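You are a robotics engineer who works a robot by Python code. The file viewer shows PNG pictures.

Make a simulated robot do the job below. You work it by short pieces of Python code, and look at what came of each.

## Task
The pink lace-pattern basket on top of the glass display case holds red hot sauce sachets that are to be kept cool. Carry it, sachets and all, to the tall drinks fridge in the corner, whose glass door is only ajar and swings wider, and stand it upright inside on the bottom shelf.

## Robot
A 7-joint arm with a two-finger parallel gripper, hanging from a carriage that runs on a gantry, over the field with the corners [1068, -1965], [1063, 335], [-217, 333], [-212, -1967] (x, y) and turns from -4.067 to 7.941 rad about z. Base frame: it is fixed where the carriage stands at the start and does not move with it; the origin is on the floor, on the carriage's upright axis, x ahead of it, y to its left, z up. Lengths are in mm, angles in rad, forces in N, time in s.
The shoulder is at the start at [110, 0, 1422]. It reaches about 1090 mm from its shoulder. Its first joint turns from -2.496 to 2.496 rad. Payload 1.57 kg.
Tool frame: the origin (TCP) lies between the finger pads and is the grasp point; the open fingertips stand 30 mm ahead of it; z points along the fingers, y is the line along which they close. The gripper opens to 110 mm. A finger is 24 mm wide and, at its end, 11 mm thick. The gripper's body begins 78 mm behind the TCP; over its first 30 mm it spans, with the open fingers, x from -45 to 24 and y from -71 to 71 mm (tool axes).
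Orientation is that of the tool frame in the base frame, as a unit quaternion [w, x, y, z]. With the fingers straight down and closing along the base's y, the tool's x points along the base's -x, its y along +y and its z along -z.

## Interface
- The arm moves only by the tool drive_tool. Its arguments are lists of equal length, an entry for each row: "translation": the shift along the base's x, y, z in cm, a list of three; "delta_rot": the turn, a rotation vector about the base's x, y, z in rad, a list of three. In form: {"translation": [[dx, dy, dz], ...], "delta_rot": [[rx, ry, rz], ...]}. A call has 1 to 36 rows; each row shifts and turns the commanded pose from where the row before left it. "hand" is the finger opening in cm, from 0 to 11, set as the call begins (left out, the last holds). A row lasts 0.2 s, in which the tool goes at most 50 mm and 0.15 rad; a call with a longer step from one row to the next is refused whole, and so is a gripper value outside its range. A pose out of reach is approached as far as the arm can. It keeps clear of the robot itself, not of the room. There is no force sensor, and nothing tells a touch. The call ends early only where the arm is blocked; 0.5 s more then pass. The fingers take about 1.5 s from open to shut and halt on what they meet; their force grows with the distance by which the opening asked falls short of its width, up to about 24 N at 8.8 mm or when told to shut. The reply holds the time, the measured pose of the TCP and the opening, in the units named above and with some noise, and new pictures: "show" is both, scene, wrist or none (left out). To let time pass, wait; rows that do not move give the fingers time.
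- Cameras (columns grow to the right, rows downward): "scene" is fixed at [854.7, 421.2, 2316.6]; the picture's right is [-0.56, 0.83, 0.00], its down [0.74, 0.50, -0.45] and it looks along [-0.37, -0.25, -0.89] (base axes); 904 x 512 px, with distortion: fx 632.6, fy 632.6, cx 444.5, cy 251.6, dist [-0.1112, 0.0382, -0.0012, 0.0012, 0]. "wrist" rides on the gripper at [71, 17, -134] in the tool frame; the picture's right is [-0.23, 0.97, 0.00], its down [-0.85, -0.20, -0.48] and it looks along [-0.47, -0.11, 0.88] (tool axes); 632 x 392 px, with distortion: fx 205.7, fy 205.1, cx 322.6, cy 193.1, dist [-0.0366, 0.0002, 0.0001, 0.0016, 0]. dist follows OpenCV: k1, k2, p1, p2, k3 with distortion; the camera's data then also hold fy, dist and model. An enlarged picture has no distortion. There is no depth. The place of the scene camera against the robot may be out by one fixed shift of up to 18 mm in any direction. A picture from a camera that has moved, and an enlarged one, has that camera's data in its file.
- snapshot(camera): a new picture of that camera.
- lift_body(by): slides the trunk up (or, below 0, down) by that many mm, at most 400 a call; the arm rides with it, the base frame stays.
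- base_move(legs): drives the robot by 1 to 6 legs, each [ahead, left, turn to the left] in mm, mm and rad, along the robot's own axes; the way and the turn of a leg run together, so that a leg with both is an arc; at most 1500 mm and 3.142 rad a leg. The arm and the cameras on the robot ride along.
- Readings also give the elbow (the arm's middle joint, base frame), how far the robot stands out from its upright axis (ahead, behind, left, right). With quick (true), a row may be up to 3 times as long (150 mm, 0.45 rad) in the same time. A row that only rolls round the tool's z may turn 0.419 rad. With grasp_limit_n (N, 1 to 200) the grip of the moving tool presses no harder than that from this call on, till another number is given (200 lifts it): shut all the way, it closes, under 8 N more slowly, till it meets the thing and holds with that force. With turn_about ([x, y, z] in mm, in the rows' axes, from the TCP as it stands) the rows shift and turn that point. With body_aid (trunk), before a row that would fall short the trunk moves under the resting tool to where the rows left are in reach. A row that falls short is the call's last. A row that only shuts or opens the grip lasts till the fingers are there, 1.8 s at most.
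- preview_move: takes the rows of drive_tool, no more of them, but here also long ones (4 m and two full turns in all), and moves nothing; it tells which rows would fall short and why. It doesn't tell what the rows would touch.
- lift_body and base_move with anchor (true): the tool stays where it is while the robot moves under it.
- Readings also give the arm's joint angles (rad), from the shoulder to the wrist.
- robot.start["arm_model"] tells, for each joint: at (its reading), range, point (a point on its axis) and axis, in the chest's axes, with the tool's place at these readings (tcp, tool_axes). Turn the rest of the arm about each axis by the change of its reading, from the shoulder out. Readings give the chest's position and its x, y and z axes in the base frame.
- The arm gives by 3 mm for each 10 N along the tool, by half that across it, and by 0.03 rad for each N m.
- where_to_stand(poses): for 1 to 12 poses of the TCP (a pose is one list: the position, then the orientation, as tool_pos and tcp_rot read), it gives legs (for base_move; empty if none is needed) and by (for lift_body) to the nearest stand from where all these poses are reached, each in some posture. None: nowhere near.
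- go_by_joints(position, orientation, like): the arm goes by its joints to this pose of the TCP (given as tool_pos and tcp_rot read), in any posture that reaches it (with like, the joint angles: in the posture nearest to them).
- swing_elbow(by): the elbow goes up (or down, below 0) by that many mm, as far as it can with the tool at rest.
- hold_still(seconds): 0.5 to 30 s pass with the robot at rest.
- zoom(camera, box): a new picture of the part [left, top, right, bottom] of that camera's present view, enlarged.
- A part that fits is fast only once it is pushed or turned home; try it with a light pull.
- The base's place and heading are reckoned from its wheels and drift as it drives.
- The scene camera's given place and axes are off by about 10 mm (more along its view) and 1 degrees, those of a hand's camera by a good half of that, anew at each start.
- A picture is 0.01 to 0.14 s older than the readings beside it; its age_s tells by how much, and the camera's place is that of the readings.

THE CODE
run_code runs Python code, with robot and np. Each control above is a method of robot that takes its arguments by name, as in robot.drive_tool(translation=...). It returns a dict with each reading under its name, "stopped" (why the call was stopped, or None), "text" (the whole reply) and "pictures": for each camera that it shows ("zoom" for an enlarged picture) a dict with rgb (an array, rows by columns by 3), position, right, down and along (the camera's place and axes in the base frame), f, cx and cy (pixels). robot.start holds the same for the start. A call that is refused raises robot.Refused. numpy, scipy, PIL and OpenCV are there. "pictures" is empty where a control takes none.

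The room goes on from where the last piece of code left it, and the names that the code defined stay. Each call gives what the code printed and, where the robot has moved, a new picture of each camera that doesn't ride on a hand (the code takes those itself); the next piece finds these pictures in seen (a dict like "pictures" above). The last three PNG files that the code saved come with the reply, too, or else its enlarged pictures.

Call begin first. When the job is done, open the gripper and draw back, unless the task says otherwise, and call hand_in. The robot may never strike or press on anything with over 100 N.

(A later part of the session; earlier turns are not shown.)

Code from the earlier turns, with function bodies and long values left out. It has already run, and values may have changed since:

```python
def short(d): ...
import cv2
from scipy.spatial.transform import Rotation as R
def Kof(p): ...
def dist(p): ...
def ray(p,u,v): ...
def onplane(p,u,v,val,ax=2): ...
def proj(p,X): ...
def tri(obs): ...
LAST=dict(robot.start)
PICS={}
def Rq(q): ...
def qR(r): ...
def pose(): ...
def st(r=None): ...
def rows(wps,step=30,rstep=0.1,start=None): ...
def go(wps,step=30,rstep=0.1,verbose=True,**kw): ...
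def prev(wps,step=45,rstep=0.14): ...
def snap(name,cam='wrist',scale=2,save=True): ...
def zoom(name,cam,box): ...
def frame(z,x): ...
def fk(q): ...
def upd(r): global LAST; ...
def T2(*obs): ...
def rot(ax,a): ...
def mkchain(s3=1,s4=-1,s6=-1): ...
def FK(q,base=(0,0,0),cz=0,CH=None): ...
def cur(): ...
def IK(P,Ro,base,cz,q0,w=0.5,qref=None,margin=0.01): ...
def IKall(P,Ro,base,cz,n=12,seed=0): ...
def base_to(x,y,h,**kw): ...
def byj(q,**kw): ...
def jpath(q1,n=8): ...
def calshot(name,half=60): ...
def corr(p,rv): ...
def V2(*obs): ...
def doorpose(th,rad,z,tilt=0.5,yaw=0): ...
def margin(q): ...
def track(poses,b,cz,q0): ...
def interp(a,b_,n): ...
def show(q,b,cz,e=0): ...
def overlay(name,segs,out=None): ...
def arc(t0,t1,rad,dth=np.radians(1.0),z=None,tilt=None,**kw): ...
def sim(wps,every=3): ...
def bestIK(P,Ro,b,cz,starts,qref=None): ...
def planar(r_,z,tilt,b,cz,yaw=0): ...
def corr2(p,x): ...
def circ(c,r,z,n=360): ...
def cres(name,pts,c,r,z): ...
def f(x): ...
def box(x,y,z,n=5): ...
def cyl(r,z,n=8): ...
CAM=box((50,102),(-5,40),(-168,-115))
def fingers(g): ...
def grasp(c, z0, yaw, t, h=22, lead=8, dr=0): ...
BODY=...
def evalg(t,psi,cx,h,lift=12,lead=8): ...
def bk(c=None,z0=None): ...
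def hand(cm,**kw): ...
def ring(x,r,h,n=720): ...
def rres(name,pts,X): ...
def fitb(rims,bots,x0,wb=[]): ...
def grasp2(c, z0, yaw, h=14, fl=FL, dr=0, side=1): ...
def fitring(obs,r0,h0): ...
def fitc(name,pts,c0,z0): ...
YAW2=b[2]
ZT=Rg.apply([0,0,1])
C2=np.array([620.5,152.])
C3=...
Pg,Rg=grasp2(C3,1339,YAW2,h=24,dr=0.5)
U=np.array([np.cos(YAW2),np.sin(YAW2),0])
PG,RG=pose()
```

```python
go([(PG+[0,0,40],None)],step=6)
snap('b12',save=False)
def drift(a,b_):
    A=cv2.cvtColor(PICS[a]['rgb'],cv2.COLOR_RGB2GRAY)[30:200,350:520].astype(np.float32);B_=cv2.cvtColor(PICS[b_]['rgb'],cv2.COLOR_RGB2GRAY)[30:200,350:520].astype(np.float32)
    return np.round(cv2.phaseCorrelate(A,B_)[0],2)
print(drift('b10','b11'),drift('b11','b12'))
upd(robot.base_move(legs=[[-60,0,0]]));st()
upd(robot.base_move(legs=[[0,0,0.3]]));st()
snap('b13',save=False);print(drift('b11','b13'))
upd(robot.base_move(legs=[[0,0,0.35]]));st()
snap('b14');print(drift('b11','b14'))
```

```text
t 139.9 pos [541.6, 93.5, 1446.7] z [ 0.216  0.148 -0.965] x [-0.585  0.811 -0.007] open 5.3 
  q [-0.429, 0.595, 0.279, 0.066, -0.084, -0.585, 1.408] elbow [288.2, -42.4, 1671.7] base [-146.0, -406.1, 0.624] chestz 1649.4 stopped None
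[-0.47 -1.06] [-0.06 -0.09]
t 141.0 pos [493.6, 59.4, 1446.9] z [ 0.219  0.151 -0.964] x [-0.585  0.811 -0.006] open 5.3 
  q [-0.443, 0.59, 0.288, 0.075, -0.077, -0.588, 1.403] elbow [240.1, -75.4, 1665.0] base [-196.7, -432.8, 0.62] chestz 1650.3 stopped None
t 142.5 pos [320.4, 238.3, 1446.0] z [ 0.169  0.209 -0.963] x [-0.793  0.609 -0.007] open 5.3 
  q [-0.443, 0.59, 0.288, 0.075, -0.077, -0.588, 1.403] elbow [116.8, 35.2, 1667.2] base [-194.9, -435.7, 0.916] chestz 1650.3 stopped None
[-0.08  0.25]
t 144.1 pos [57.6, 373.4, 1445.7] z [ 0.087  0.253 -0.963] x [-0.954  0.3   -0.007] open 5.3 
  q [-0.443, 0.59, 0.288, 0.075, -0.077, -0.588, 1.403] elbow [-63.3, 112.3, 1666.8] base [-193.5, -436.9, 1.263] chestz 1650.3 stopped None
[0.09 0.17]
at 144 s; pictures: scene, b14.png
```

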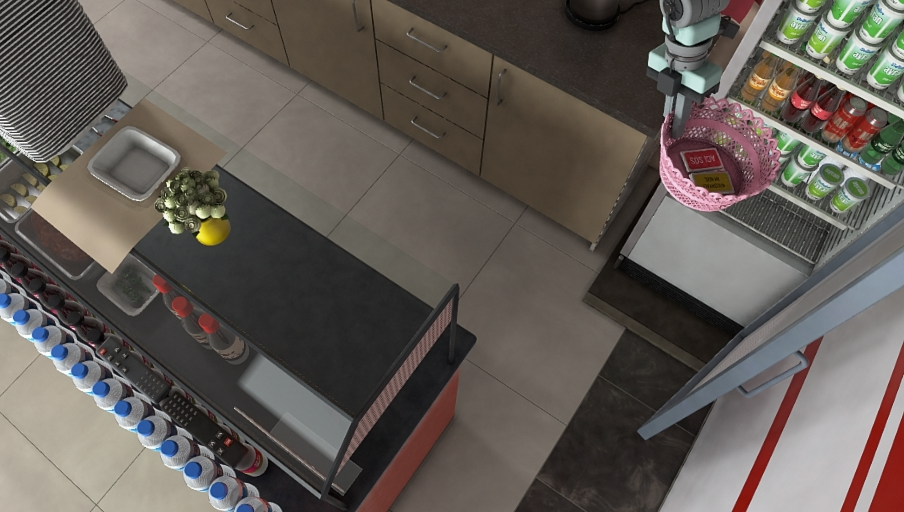

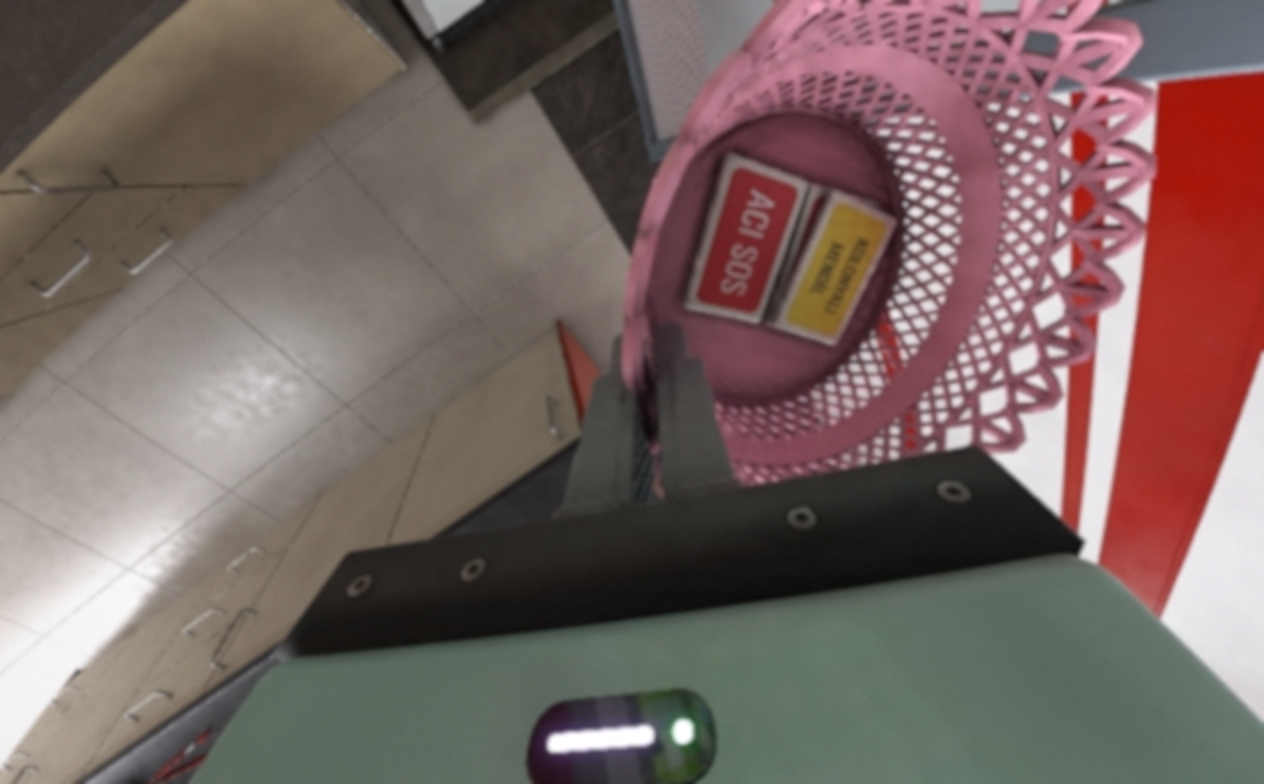

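```python
def Rhold(yaw): return R.from_rotvec([0,0,yaw-YAW2])*RG
q,b,cz=cur();P0,R0=pose()
u=np.array([np.cos(b[2]),np.sin(b[2]),0]);sh=np.array([b[0],b[1],0])+110*u
WP=[(sh+u*720+[0,0,1280],Rhold(b[2])),(sh+u*600+[0,0,1080],Rhold(b[2])),(sh+u*440+[0,0,960],Rhold(b[2]))]
B=interp((P0,R0),WP[0],3)+interp(WP[0],WP[1],3)+interp(WP[1],WP[2],3)
sim(B,1);prev(B)
qq=q
for P_,R_ in B: qq,e=IK(P_,R_,b,cz,qq,w=.5)
print('fridge')
bb=(30,230,2.44)
for yw in (2.44,2.8,np.pi):
    P_=np.array([-447,633,690])-95*np.array([np.cos(yw),np.sin(yw),0])
    qq,e=IK(P_,Rhold(yw),bb,1380,qq,w=.5);show(qq,bb,1380,e)
qq,e=IK([-418,633,676],Rhold(np.pi),bb,1380,qq,w=.5);show(qq,bb,1380,e)
```

```text
[-0.569  0.549  0.38   0.085 -0.004 -0.565  1.371] 0.29 0.0 [[-186, -243, 1565], [-195, -115, 1575], [-132, -2, 1588], [-71, 108, 1622], [16, 264, 1659]]
[-0.636  0.512  0.432  0.083  0.085 -0.536  1.36 ] 0.39 0.0 [[-190, -249, 1560], [-204, -122, 1555], [-138, -10, 1558], [-74, 100, 1581], [16, 258, 1604]]
[-0.671  0.475  0.458  0.076  0.177 -0.504  1.359] 0.34 0.0 [[-191, -254, 1554], [-208, -130, 1537], [-140, -19, 1530], [-73, 92, 1543], [17, 253, 1551]]
[-0.906  0.42   0.6    0.049  0.36  -0.46   1.312] 0.06 0.0 [[-204, -270, 1547], [-238, -155, 1511], [-163, -49, 1500], [-92, 60, 1501], [5, 217, 1486]]
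[-0.868  0.22   0.618  0.177  0.855 -0.499  1.614] 0.02 0.0 [[-184, -296, 1528], [-191, -215, 1434], [-106, -120, 1408], [-48, -4, 1411], [0, 174, 1417]]
[-0.857  0.125  0.613  0.217  1.017 -0.459  1.775] 0.03 0.0 [[-174, -311, 1523], [-165, -254, 1412], [-77, -166, 1377], [-28, -47, 1367], [-7, 137, 1353]]
[-0.786  0.043  0.618  0.29   1.104 -0.435  1.985] 0.02 0.0 [[-166, -324, 1520], [-139, -293, 1403], [-43, -217, 1364], [-3, -96, 1344], [-17, 87, 1314]]
[-0.745 -0.018  0.613  0.339  1.094 -0.403  2.149] 0.03 0.0 [[-160, -335, 1520], [-124, -325, 1402], [-24, -257, 1358], [9, -137, 1324], [-30, 38, 1276]]
[-0.731 -0.069  0.591  0.373  1.012 -0.374  2.29 ] 0.07 0.0 [[-156, -344, 1521], [-113, -351, 1404], [-13, -291, 1353], [13, -175, 1303], [-43, -10, 1238]]
every row is in reach
fridge
[-0.696 -0.086  0.606  0.399  1.005 -0.372  2.359] 0.04 0.0 [[-37, 301, 1251], [-7, 338, 1136], [-19, 455, 1087], [-116, 521, 1036], [-290, 522, 968]]
[-0.599 -0.08   0.611  0.367  1.204 -0.341  1.727] 0.03 0.0 [[-39, 299, 1251], [-7, 334, 1136], [-7, 453, 1088], [-92, 535, 1038], [-261, 571, 967]]
[-0.538 -0.038  0.581  0.314  1.352 -0.364  1.059] 0.1 0.0 [[-47, 300, 1250], [-28, 333, 1131], [-23, 450, 1079], [-94, 547, 1032], [-252, 622, 967]]
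[-0.677  0.027  0.513  0.248  1.214 -0.373  0.996] 0.23 0.0 [[-59, 301, 1250], [-69, 333, 1128], [-87, 444, 1063], [-164, 536, 1015], [-318, 620, 953]]
at 144 s; pictures: scene
```

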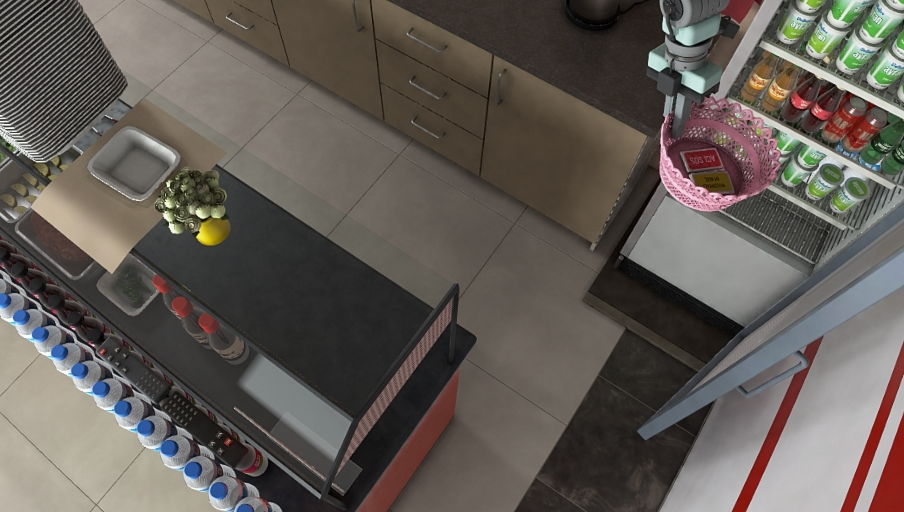

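```python
for w_ in WP:
    r=go([w_],step=18)
    e=np.linalg.norm(pose()[0]-w_[0]);a=(pose()[1]*w_[1].inv()).magnitude();print('err',round(e,1),round(a,3))
    if e>10: print(r['text']);break
show(*cur())
snap('b15');print(drift('b11','b15'))
```

```text
t 146.5 pos [57.3, 354.2, 1281.1] z [ 0.083  0.264 -0.961] x [-0.954  0.301  0.001] open 5.3 
  q [-0.654, 0.468, 0.45, 0.086, 0.194, -0.511, 1.367] elbow [-69.5, 92.7, 1540.6] base [-193.5, -436.8, 1.263] chestz 1650.3 stopped None
err 1.9 0.003
t 150.6 pos [18.0, 241.9, 1078.7] z [ 0.084  0.258 -0.963] x [-0.953  0.302 -0.002] open 5.3 
  q [-0.712, 0.145, 0.541, 0.255, 0.878, -0.48, 1.794] elbow [-26.4, -49.0, 1357.0] base [-193.5, -436.8, 1.263] chestz 1652.5 stopped None
err 2.6 0.004
t 153.6 pos [-26.5, 88.3, 961.7] z [ 0.082  0.262 -0.962] x [-0.954  0.299 -0.   ] open 5.3 
  q [-0.559, -0.037, 0.489, 0.396, 0.822, -0.412, 2.169] elbow [-0.7, -187.6, 1280.0] base [-193.5, -436.8, 1.263] chestz 1655.9 stopped None
err 2.9 0.002
[-0.559 -0.037  0.489  0.396  0.822 -0.412  2.169] 0.28 0 [[-159, -339, 1526], [-126, -345, 1404], [-29, -302, 1332], [1, -189, 1281], [-42, -14, 1236]]
[-0.37  0.13]
at 154 s; pictures: scene, b15.png
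```

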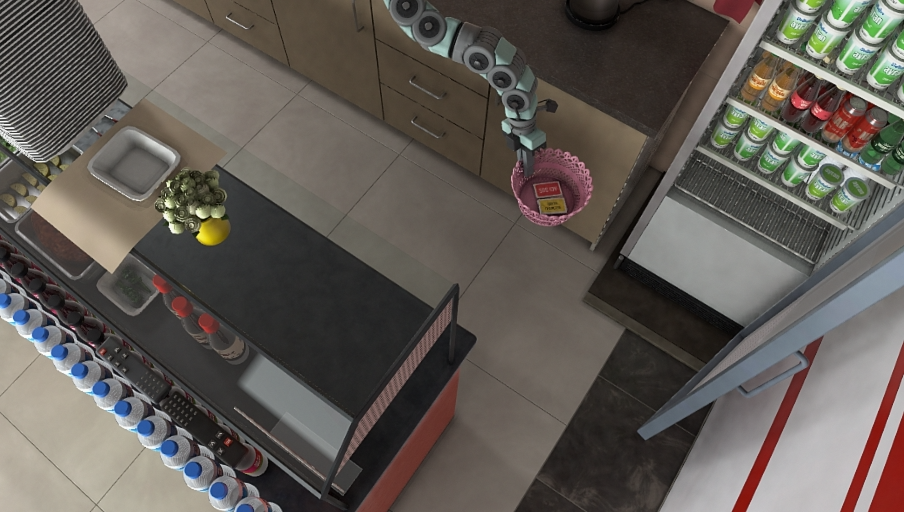

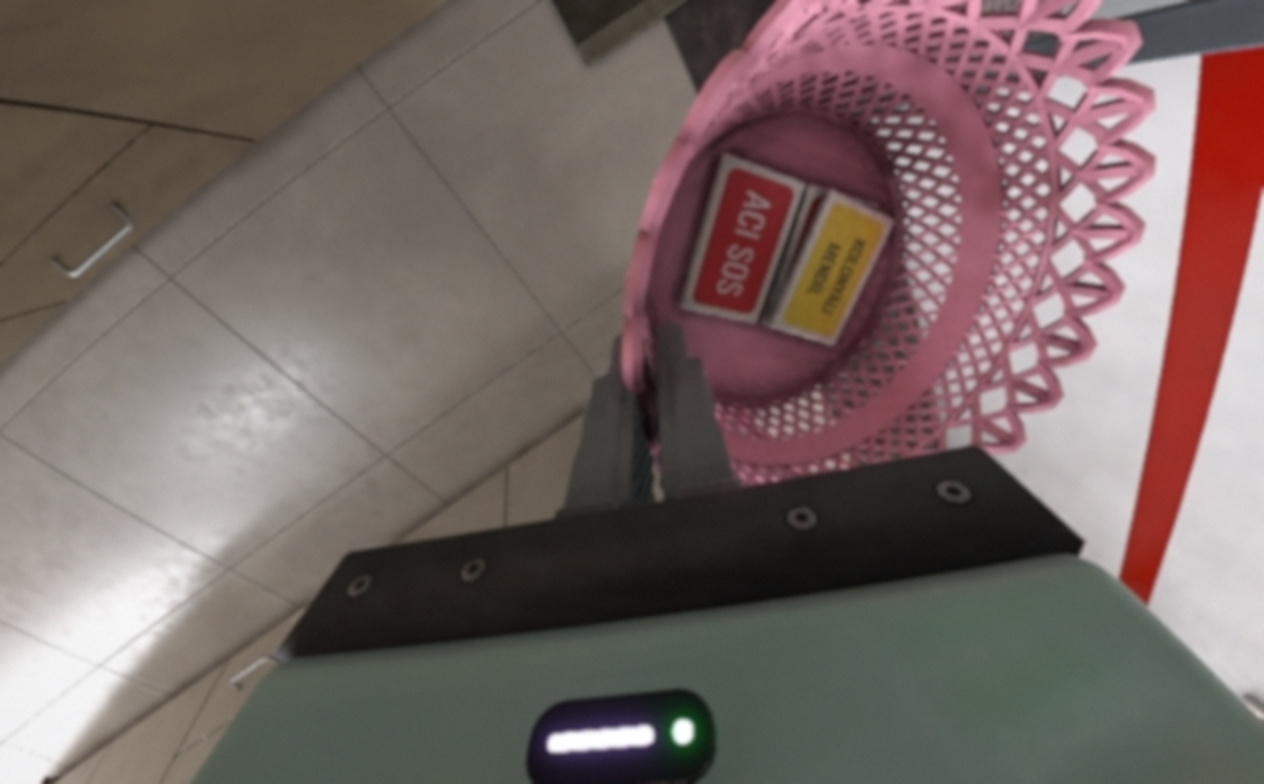

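```python
def centre():
    P,Ro=pose();return (P+Ro.apply(RG.inv().apply(95*U+[0,0,-68.5]))).round(0)
for x_,y_,h_ in((0,-250,1.58),(30,-220,1.9),(150,-50,2.2),(220,110,2.44)):
    r=base_to(x_,y_,h_);print('basket',centre())
    if r['stopped']: break
snap('b16');print(drift('b11','b16'))
```

```text
t 156.6 pos [-5.1, 299.1, 960.8] z [-0.003  0.273 -0.962] x [-1.    -0.008  0.001] open 5.3 
  q [-0.559, -0.037, 0.489, 0.394, 0.824, -0.412, 2.169] elbow [105.7, 45.2, 1279.8] base [-2.8, -250.4, 1.578] chestz 1655.4 stopped None
[584.0, 140.0, 129.0, 197.0]
basket [ -6. 394. 892.]
t 158.6 pos [-144.8, 302.1, 961.3] z [-0.091  0.258 -0.962] x [-0.946 -0.323  0.003] open 5.3 
  q [-0.559, -0.037, 0.489, 0.394, 0.824, -0.412, 2.169] elbow [40.3, 95.6, 1282.1] base [28.6, -220.9, 1.898] chestz 1656.5 stopped None
[584.0, 140.0, 129.0, 197.0]
basket [-176.  392.  893.]
t 161.3 pos [-169.2, 396.9, 961.9] z [-0.164  0.219 -0.962] x [-0.805 -0.593  0.002] open 5.3 
  q [-0.559, -0.037, 0.489, 0.394, 0.824, -0.412, 2.169] elbow [71.4, 258.6, 1280.8] base [154.4, -47.9, 2.206] chestz 1654.9 stopped None
[584.0, 140.0, 129.0, 197.0]
basket [-226.  473.  893.]
t 163.7 pos [-199.5, 464.6, 960.7] z [-0.212  0.174 -0.962] x [-0.643 -0.765  0.003] open 5.3 
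  q [-0.559, -0.037, 0.489, 0.394, 0.824, -0.412, 2.169] elbow [66.0, 387.8, 1283.1] base [219.2, 102.3, 2.44] chestz 1656.7 stopped None
[584.0, 140.0, 129.0, 197.0]
basket [-272.  526.  892.]
[-2.59  0.55]
at 164 s; pictures: scene, b16.png
```

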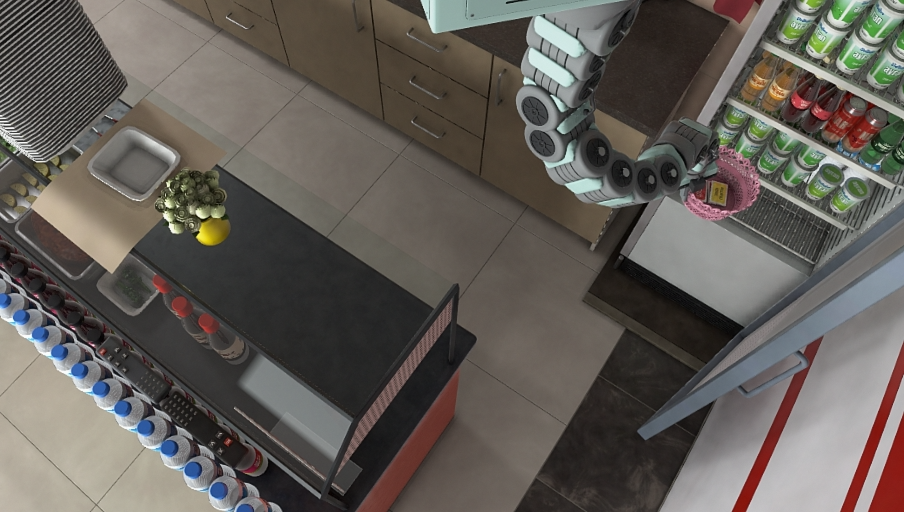

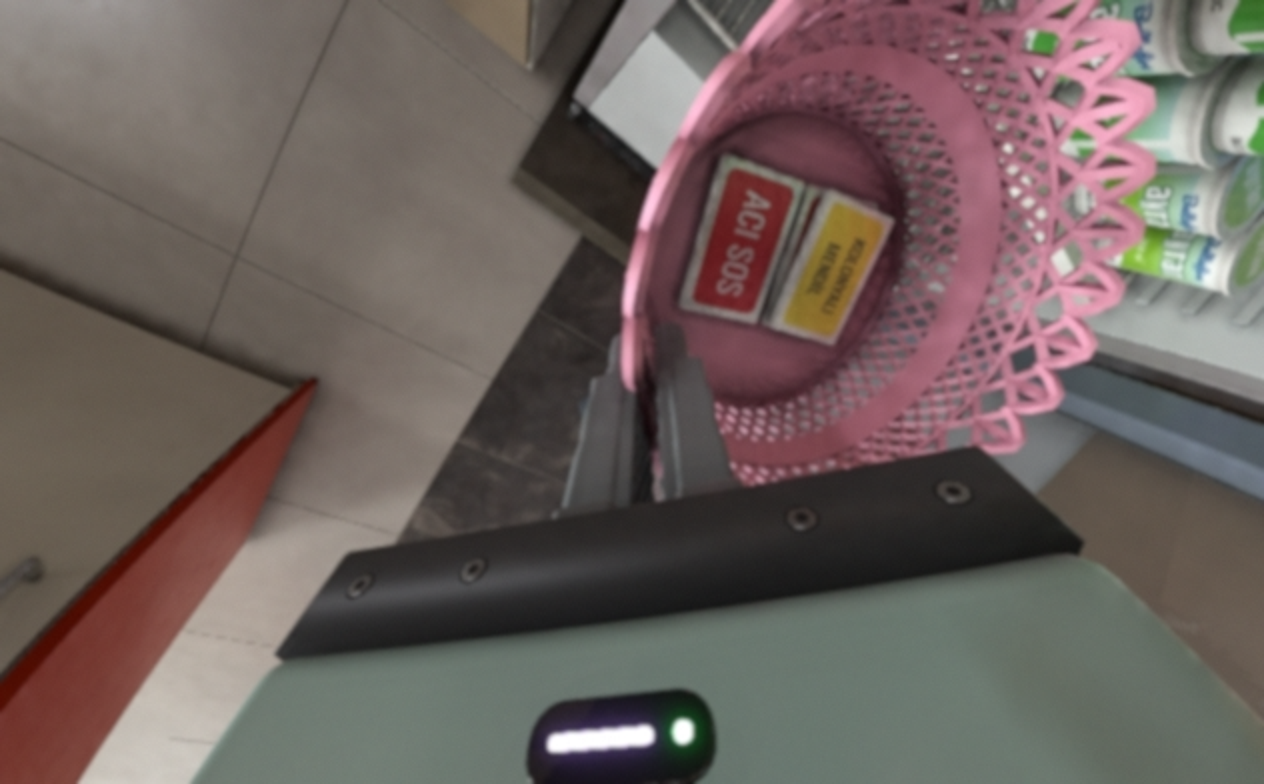

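```python
base_to(215,220,2.44);print(centre())
upd(robot.lift_body(by=-255));st();print(centre())
def held(c,z,yaw):
    u=np.array([np.cos(yaw),np.sin(yaw),0]);return np.array([c[0],c[1],z+68.5])-95*u,Rhold(yaw)
c_=centre()
B=[held(c_[:2]+np.array([-25,0])*t,632,2.44+(np.pi-2.44)*t) for t in np.linspace(0,1,13)[1:]]
sim(B,3);prev(B)
```

```text
t 165.1 pos [-203.8, 577.0, 961.0] z [-0.21   0.175 -0.962] x [-0.645 -0.764  0.002] open 5.3 
  q [-0.559, -0.037, 0.489, 0.394, 0.822, -0.412, 2.169] elbow [58.6, 497.3, 1283.2] base [214.0, 221.8, 2.437] chestz 1655.7 stopped None
[584.0, 140.0, 129.0, 197.0]
[-276.  638.  893.]
t 168.8 pos [-204.1, 577.3, 705.6] z [-0.21   0.175 -0.962] x [-0.645 -0.764  0.002] open 5.3 
  q [-0.559, -0.037, 0.49, 0.396, 0.826, -0.412, 2.171] elbow [60.3, 496.4, 1024.7] base [213.9, 222.3, 2.437] chestz 1402.2 stopped None
[-277.  639.  637.]
[-0.563 -0.035  0.485  0.384  0.838 -0.4    2.077] 0.29 0.0 [[138, 291, 1272], [155, 319, 1150], [153, 424, 1077], [62, 498, 1024], [-114, 531, 976]]
[-0.534 -0.028  0.492  0.365  0.934 -0.385  1.792] 0.27 0.0 [[136, 291, 1272], [152, 319, 1150], [152, 426, 1078], [67, 507, 1027], [-106, 555, 976]]
[-0.51  -0.011  0.491  0.339  1.024 -0.381  1.482] 0.27 0.0 [[133, 291, 1272], [143, 321, 1149], [144, 428, 1078], [65, 515, 1028], [-102, 580, 976]]
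[-0.491  0.015  0.482  0.306  1.09  -0.388  1.159] 0.29 0.0 [[128, 292, 1272], [129, 323, 1149], [129, 430, 1077], [55, 524, 1029], [-103, 606, 976]]
[-0.479  0.038  0.471  0.281  1.112 -0.397  0.942] 0.31 0.0 [[124, 293, 1272], [117, 325, 1150], [114, 432, 1077], [44, 529, 1029], [-107, 624, 977]]
every row is in reach
at 169 s; pictures: scene
```

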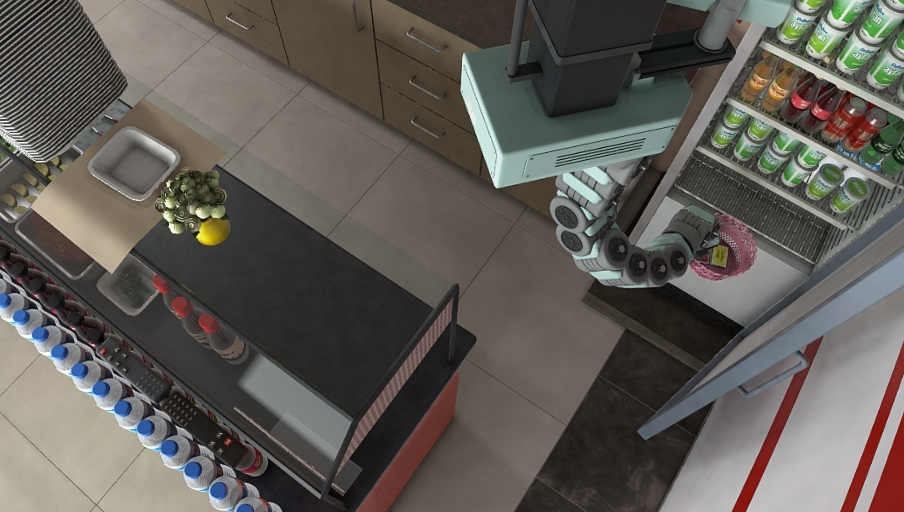

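```python
go(B)
print(centre())
FR=[[(-475,441,605),(-477,928,605)],[(-469,432,810),(-469,915,810)],[(-468,433,829),(-468,915,829)],[(-437,436,584),(-437,935,584)],[(-445,432,100),(-445,432,1400)],[(-445,403,100),(-445,403,1400)]]
snap('p0',save=False);overlay('p0',FR)
z=zoom('zp0','scene',[620,150,860,330])
```

```text
t 172.4 pos [-206.1, 640.1, 699.8] z [-0.272  0.003 -0.962] x [ 0.001 -1.    -0.003] open 5.3 
  q [-0.536, 0.03, 0.497, 0.272, 1.168, -0.389, 0.955] elbow [43.7, 533.7, 1031.7] base [213.9, 222.3, 2.437] chestz 1402.2 stopped None
[-301.  640.  631.]
at 172 s; pictures: scene, p0o.png, zp0.png
```

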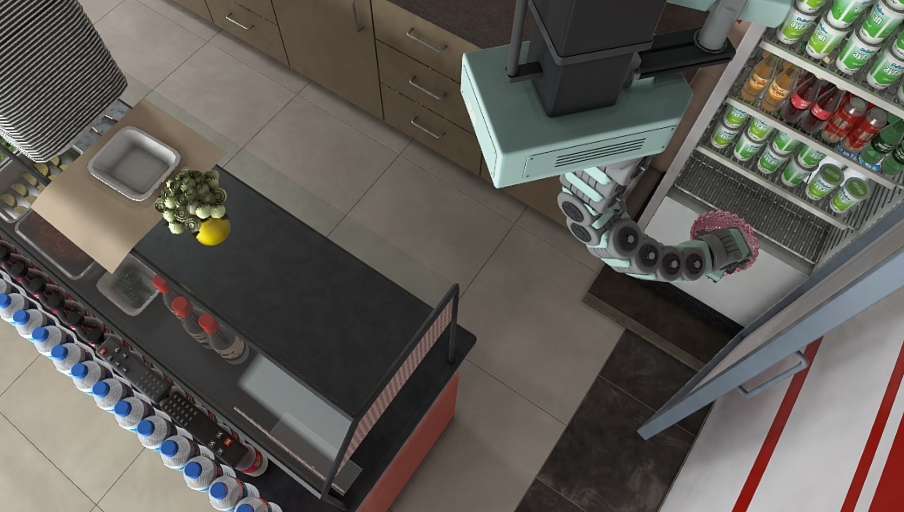

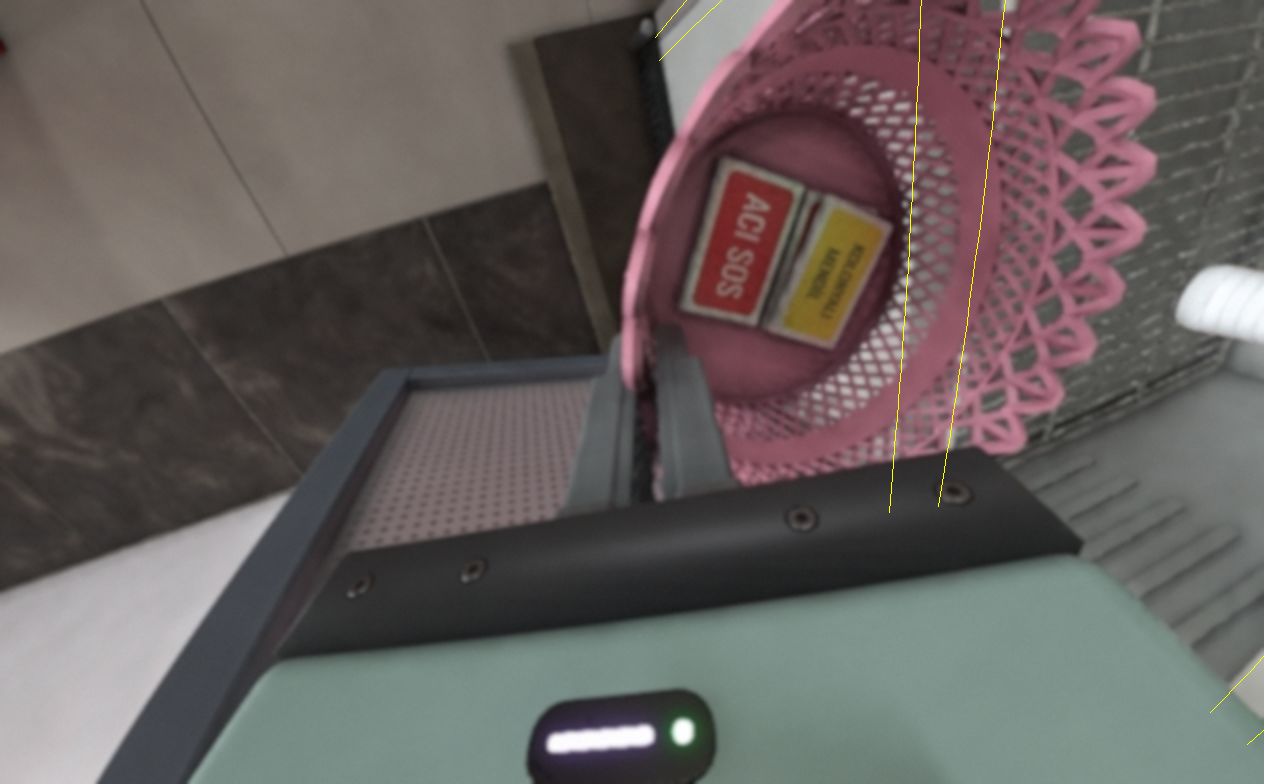

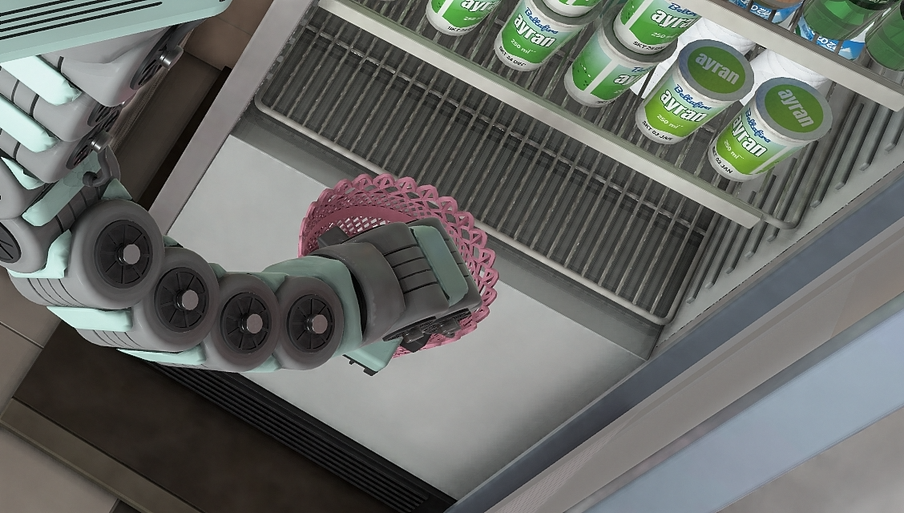

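```python
def op(n,u,v,val,ax=2): return onplane(PICS[n],(u+.5)/2-.5,(v+.5)/2-.5,val,ax).round(0)
print('foot',op('p0',646,27,109),'plinth',op('p0',509,45,20),'bottle',op('p0',1196,298,609),'strip',op('p0',1228,692,810),'backR',op('p0',1225,345,606))
base_to(75,220,2.437);print(centre())
snap('p1',save=False);overlay('p1',FR)
z=zoom('zp1','scene',[620,110,860,290])
```

```text
foot [-431.  391.  109.] plinth [-239.  355.   20.] bottle [-778.  793.  609.] strip [-464.  884.  810.] backR [-891.  884.  606.]
t 173.9 pos [-344.9, 635.5, 700.0] z [-0.276 -0.002 -0.961] x [ 0.002 -1.     0.001] open 5.3 
  q [-0.531, 0.03, 0.496, 0.272, 1.175, -0.389, 0.944] elbow [-95.9, 530.1, 1034.0] base [75.6, 217.7, 2.437] chestz 1402.1 stopped None
[632.0, 140.0, 129.0, 197.0]
[-440.  635.  632.]
at 174 s; pictures: scene, p1o.png, zp1.png
```

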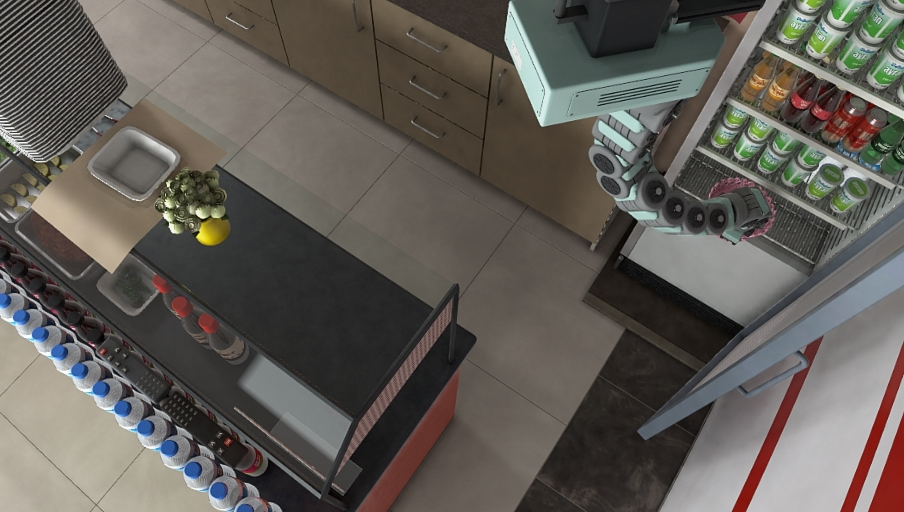

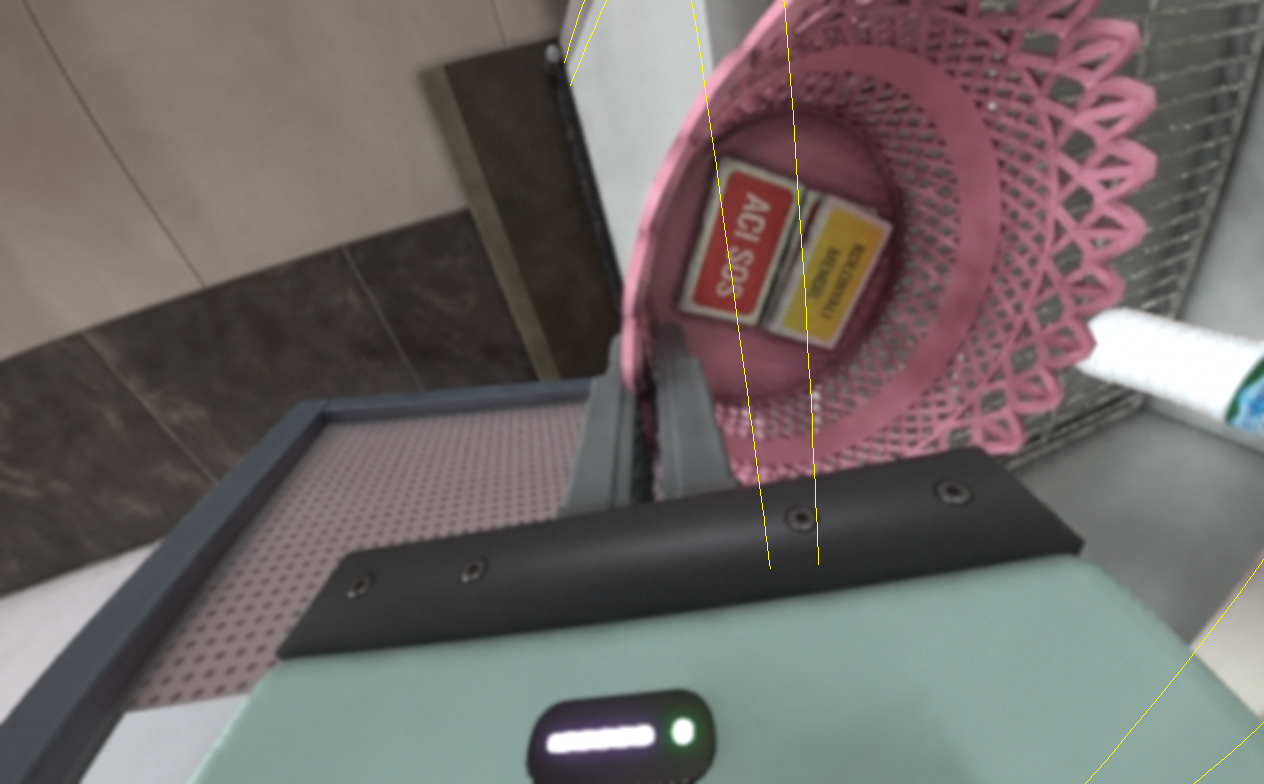

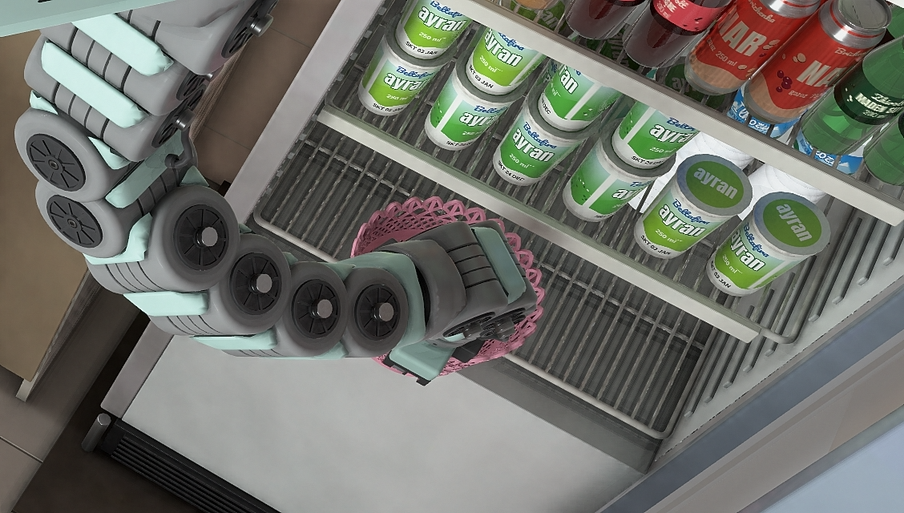

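```python
print('strip',op('p1',1188,645,810),op('p1',1262,549,810),'sill',op('p1',706,5,584),op('p1',712,60,584),'foot',op('p1',552,52,109))
Pt,Rt=held((-506,635),606+14,np.pi)
W=Rt.apply(np.vstack([BODY,CAM]))+Pt
print(Pt,'min x above 800:',W[W[:,2]>800][:,0].min())
B=[held((-445,635),622,np.pi),(Pt,Rt)]
sim(B,1)
go(B,step=7)
snap('p2',save=False);overlay('p2',FR)
z=zoom('zp2','scene',[660,110,860,260])
```

```text
strip [-458.  712.  810.] [-462.  673.  810.] sill [-444.  499.  584.] [-443.  523.  584.] foot [-431.  390.  109.]
[-411.   635.   688.5] min x above 800: -453.02428811322744
[-0.549  0.038  0.477  0.258  1.144 -0.382  0.92 ] 0.3 0.0 [[-15, 290, 1272], [-24, 321, 1150], [-33, 429, 1078], [-103, 525, 1028], [-251, 620, 967]]
[-0.603  0.111  0.421  0.198  0.992 -0.383  0.846] 0.41 0.0 [[-29, 291, 1274], [-67, 321, 1156], [-98, 421, 1079], [-172, 514, 1028], [-313, 619, 966]]
t 176.5 pos [-412.9, 635.6, 688.6] z [-0.274 -0.003 -0.962] x [ 0.002 -1.     0.003] open 5.3 
  q [-0.644, 0.11, 0.44, 0.188, 1.035, -0.379, 0.834] elbow [-174.8, 515.0, 1029.6] base [75.1, 217.7, 2.437] chestz 1402.1 stopped None
at 177 s; pictures: scene, p2o.png, zp2.png
```

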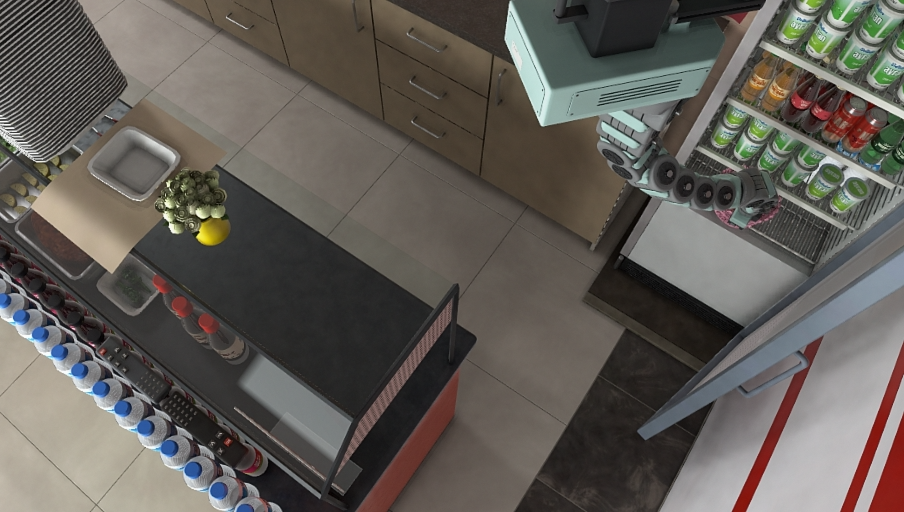

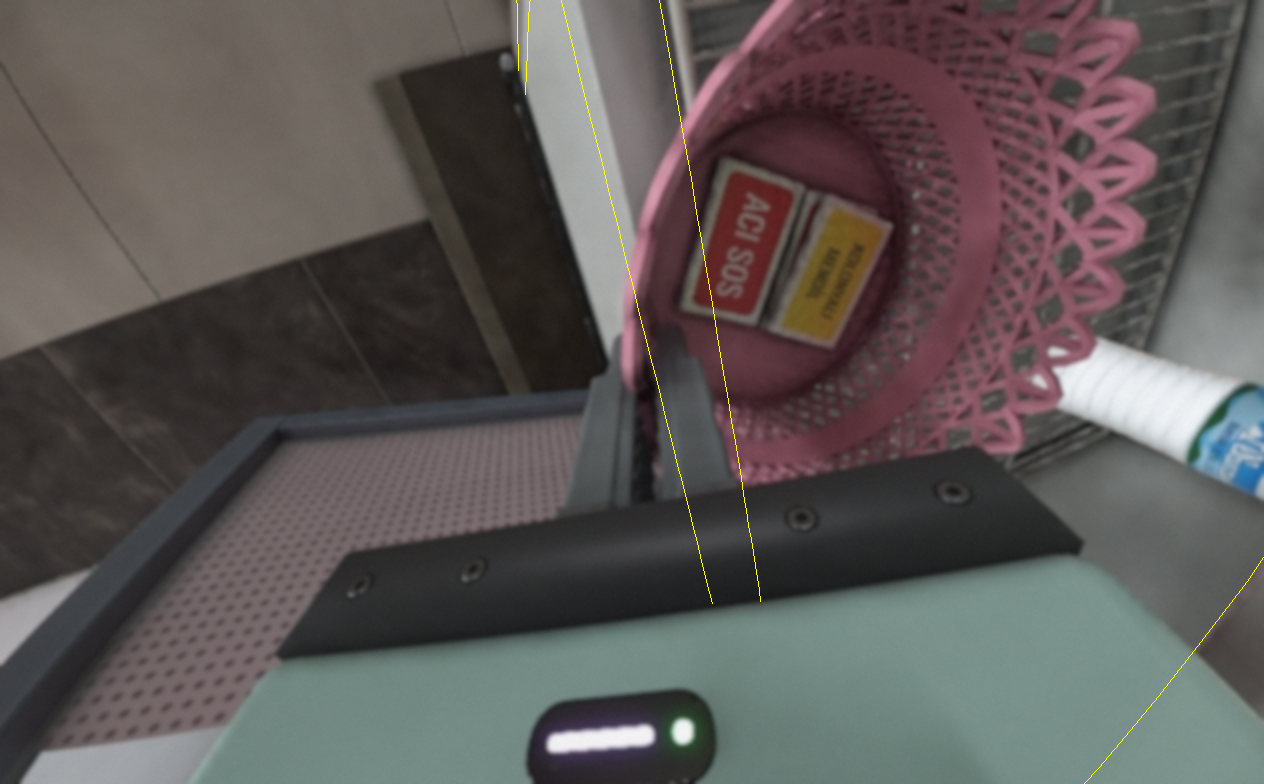

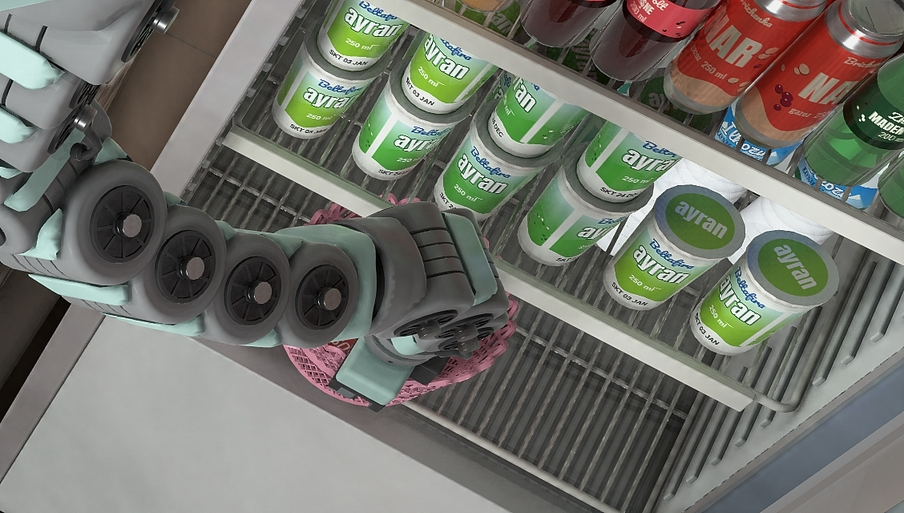

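```python
def shift(a,b_,boxes=((545,5,580,120),(350,70,440,180),(440,20,500,200))):
    out=[]
    for x0,y0,x1,y1 in boxes:
        def ch(n):
            im=PICS[n]['rgb'].astype(np.float32);return cv2.GaussianBlur(im[...,0]-im[...,1],(0,0),0.8)
        A=ch(a)[y0:y1,x0:x1];B_=ch(b_)[y0:y1,x0:x1]
        try:
            _,M=cv2.findTransformECC(A,B_,np.eye(2,3,dtype=np.float32),cv2.MOTION_TRANSLATION);out.append(M[:,2].round(2).tolist())
        except Exception as e: out.append(None)
    return out
for i,zz in enumerate((681,678,676,674)):
    upd(robot.drive_tool(translation=[[0,0,(zz-pose()[0][2])/20]]*2,delta_rot=[[0,0,0]]*2))
    snap(f'd{i}',save=False);s_=shift('p2',f'd{i}');print(LAST['tool_pos'],pose()[1].apply([0,0,1]),LAST['opening'],s_)
    if max(abs(v) for a in s_ if a for v in a)>0.9: break
snap('p3')
```

```text
[-412.0, 636.0, 680.3] [-0.276 -0.002 -0.961] 5.3 [[-0.029999999329447746, 0.05999999865889549], [0.0, 0.029999999329447746], [-0.009999999776482582, 0.03999999910593033]]
[-412.9, 636.7, 679.1] [-0.274 -0.003 -0.962] 5.3 [[-0.029999999329447746, 0.09000000357627869], [0.019999999552965164, 0.0], [-0.11999999731779099, 0.009999999776482582]]
[-413.0, 636.7, 674.9] [-0.274 -0.003 -0.962] 5.3 [[-0.029999999329447746, 0.11999999731779099], [0.019999999552965164, 0.019999999552965164], [-0.05000000074505806, 0.07999999821186066]]
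[-412.7, 636.6, 674.5] [-0.274 -0.003 -0.962] 5.3 [[-0.019999999552965164, 0.11999999731779099], [0.03999999910593033, 0.029999999329447746], [-0.09000000357627869, 0.0]]
at 180 s; pictures: scene, p3.png
```

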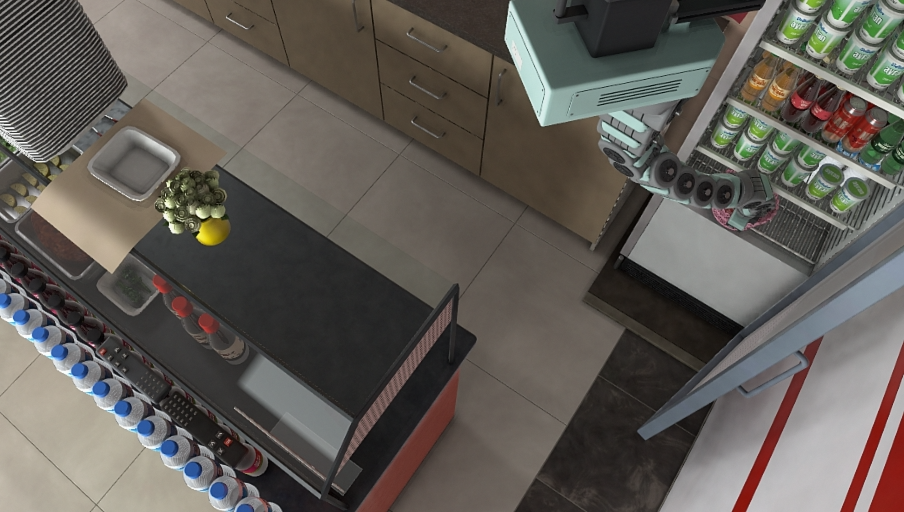

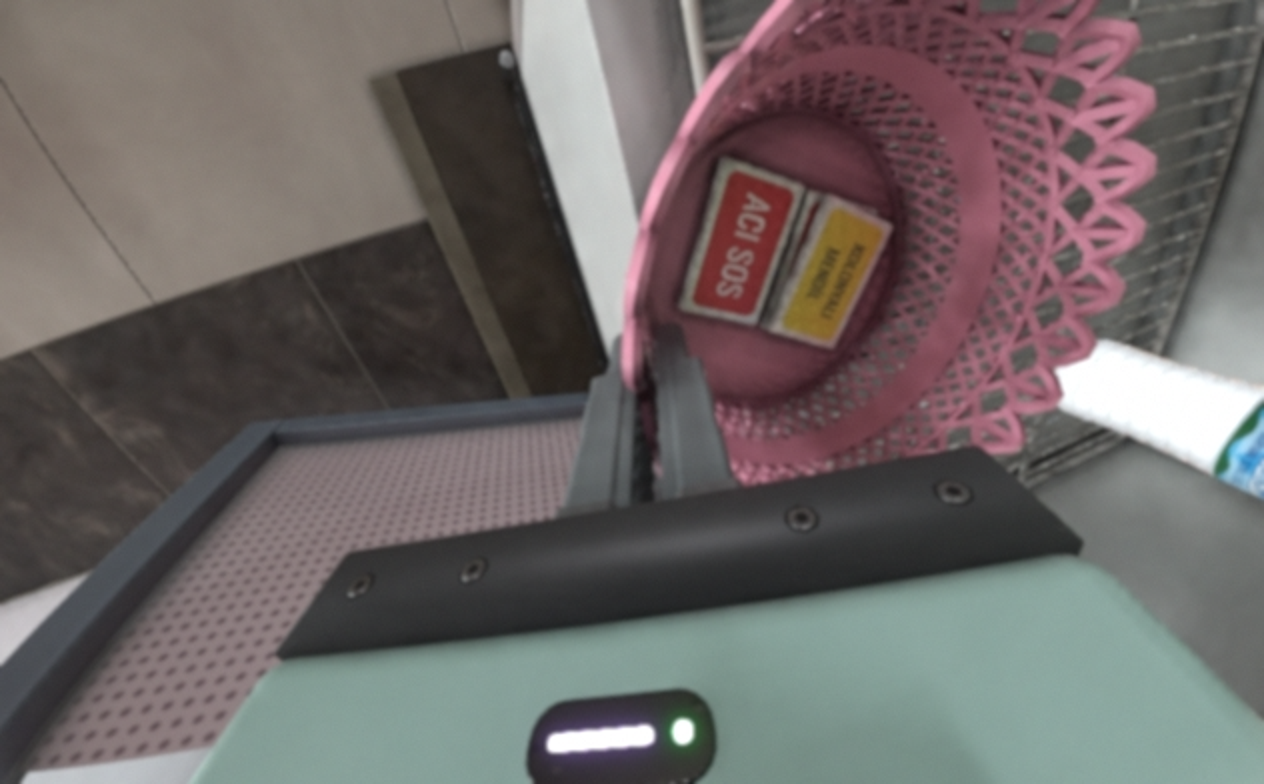

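```python
print('ref',np.round(shift('b11','b10'),2).tolist())
for i in range(6):
    upd(robot.drive_tool(translation=[[0,0,-0.1]]*2+[[0,0,0]],delta_rot=[[0,0,0]]*3))
    snap(f'e{i}',save=False);s_=shift('p2',f'e{i}');print(LAST['tool_pos'],pose()[1].apply([0,0,1]),LAST['opening'],np.round(s_,2).tolist())
    if max(abs(v) for a in s_ if a for v in a)>0.6: break
snap('p4')
```

```text
ref [[-0.1, 2.63], [0.65, 0.36], [0.55, 1.17]]
[-412.0, 635.1, 671.6] [-0.274 -0.003 -0.962] 5.3 [[0.02, 0.13], [0.04, 0.03], [-0.15, 0.02]]
[-412.4, 635.7, 671.6] [-0.274 -0.003 -0.962] 5.3 [[0.02, 0.09], [0.01, 0.05], [-0.07, -0.03]]
[-412.9, 635.9, 668.5] [-0.276 -0.002 -0.961] 5.3 [[0.01, 0.12], [0.03, 0.04], [-0.11, 0.09]]
[-413.1, 635.6, 666.7] [-0.274 -0.003 -0.962] 5.3 [[-0.01, 0.1], [0.01, 0.09], [-0.07, 0.02]]
[-412.0, 636.9, 664.7] [-0.279 -0.001 -0.96 ] 5.3 [[0.14, 0.08], [0.04, 0.04], [0.05, 0.03]]
[-412.0, 637.1, 664.3] [-0.284 -0.001 -0.959] 5.3 [[0.64, -0.1], [0.17, -0.03], [0.43, 0.02]]
at 184 s; pictures: scene, p4.png
```

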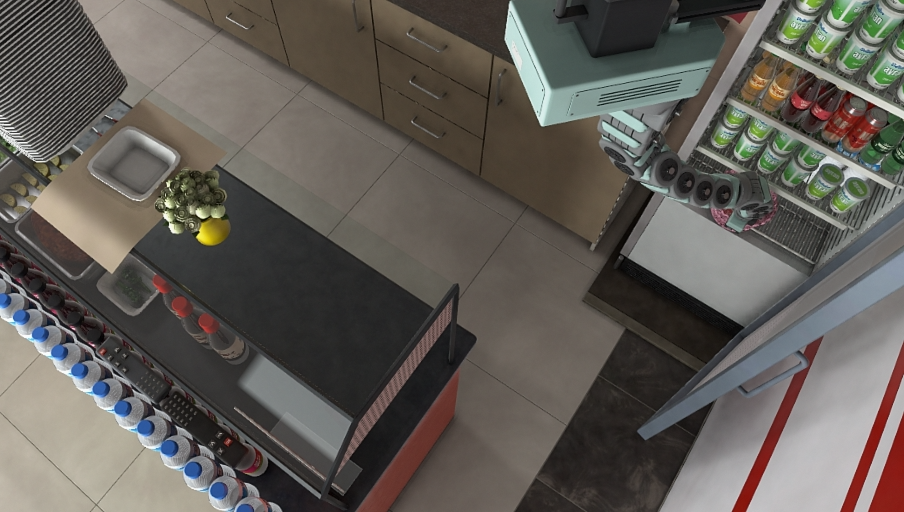

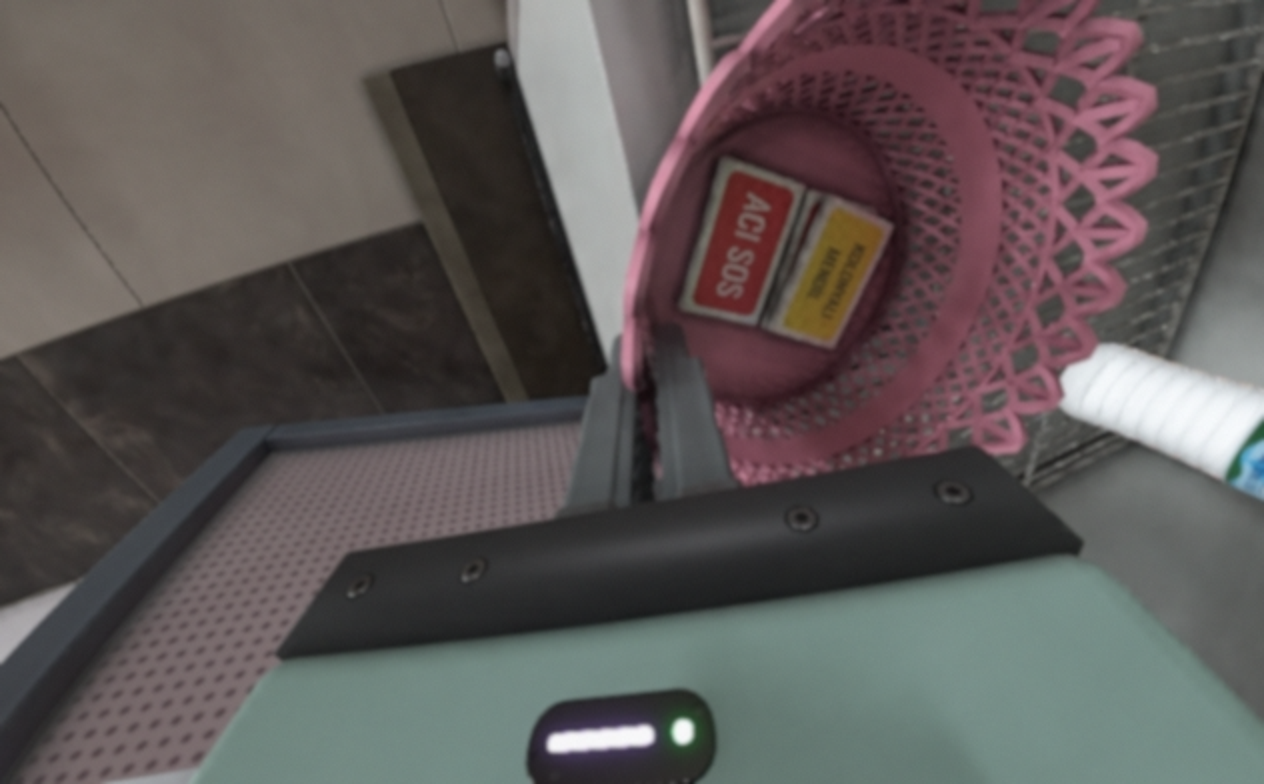

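```python
upd(robot.drive_tool(translation=[[0,0,0.1]],delta_rot=[[0,0,0]]))
hand(1.4)
upd(robot.hold_still(seconds=1))
snap('p5')
hand(3.4)
upd(robot.hold_still(seconds=1))
snap('p6');print(np.round(shift('p5','p6'),2).tolist())
```

```text
t 185.5 pos [-412.1, 637.0, 662.8] z [-0.272 -0.003 -0.962] x [ 0.002 -1.     0.003] open 14.2 
  q [-0.641, 0.136, 0.405, 0.145, 0.995, -0.354, 0.728] elbow [-190.9, 507.7, 1022.4] base [75.1, 217.7, 2.437] chestz 1402.1 stopped None
t 187.7 pos [-412.1, 637.0, 662.8] z [-0.272 -0.003 -0.962] x [ 0.002 -1.     0.003] open 34.3 
  q [-0.641, 0.136, 0.405, 0.145, 0.995, -0.354, 0.728] elbow [-190.9, 507.7, 1022.4] base [75.1, 217.7, 2.437] chestz 1402.1 stopped None
[[0.05, 0.09], [0.14, -0.19], [0.01, 0.01]]
at 189 s; pictures: scene, p5.png, p6.png
```

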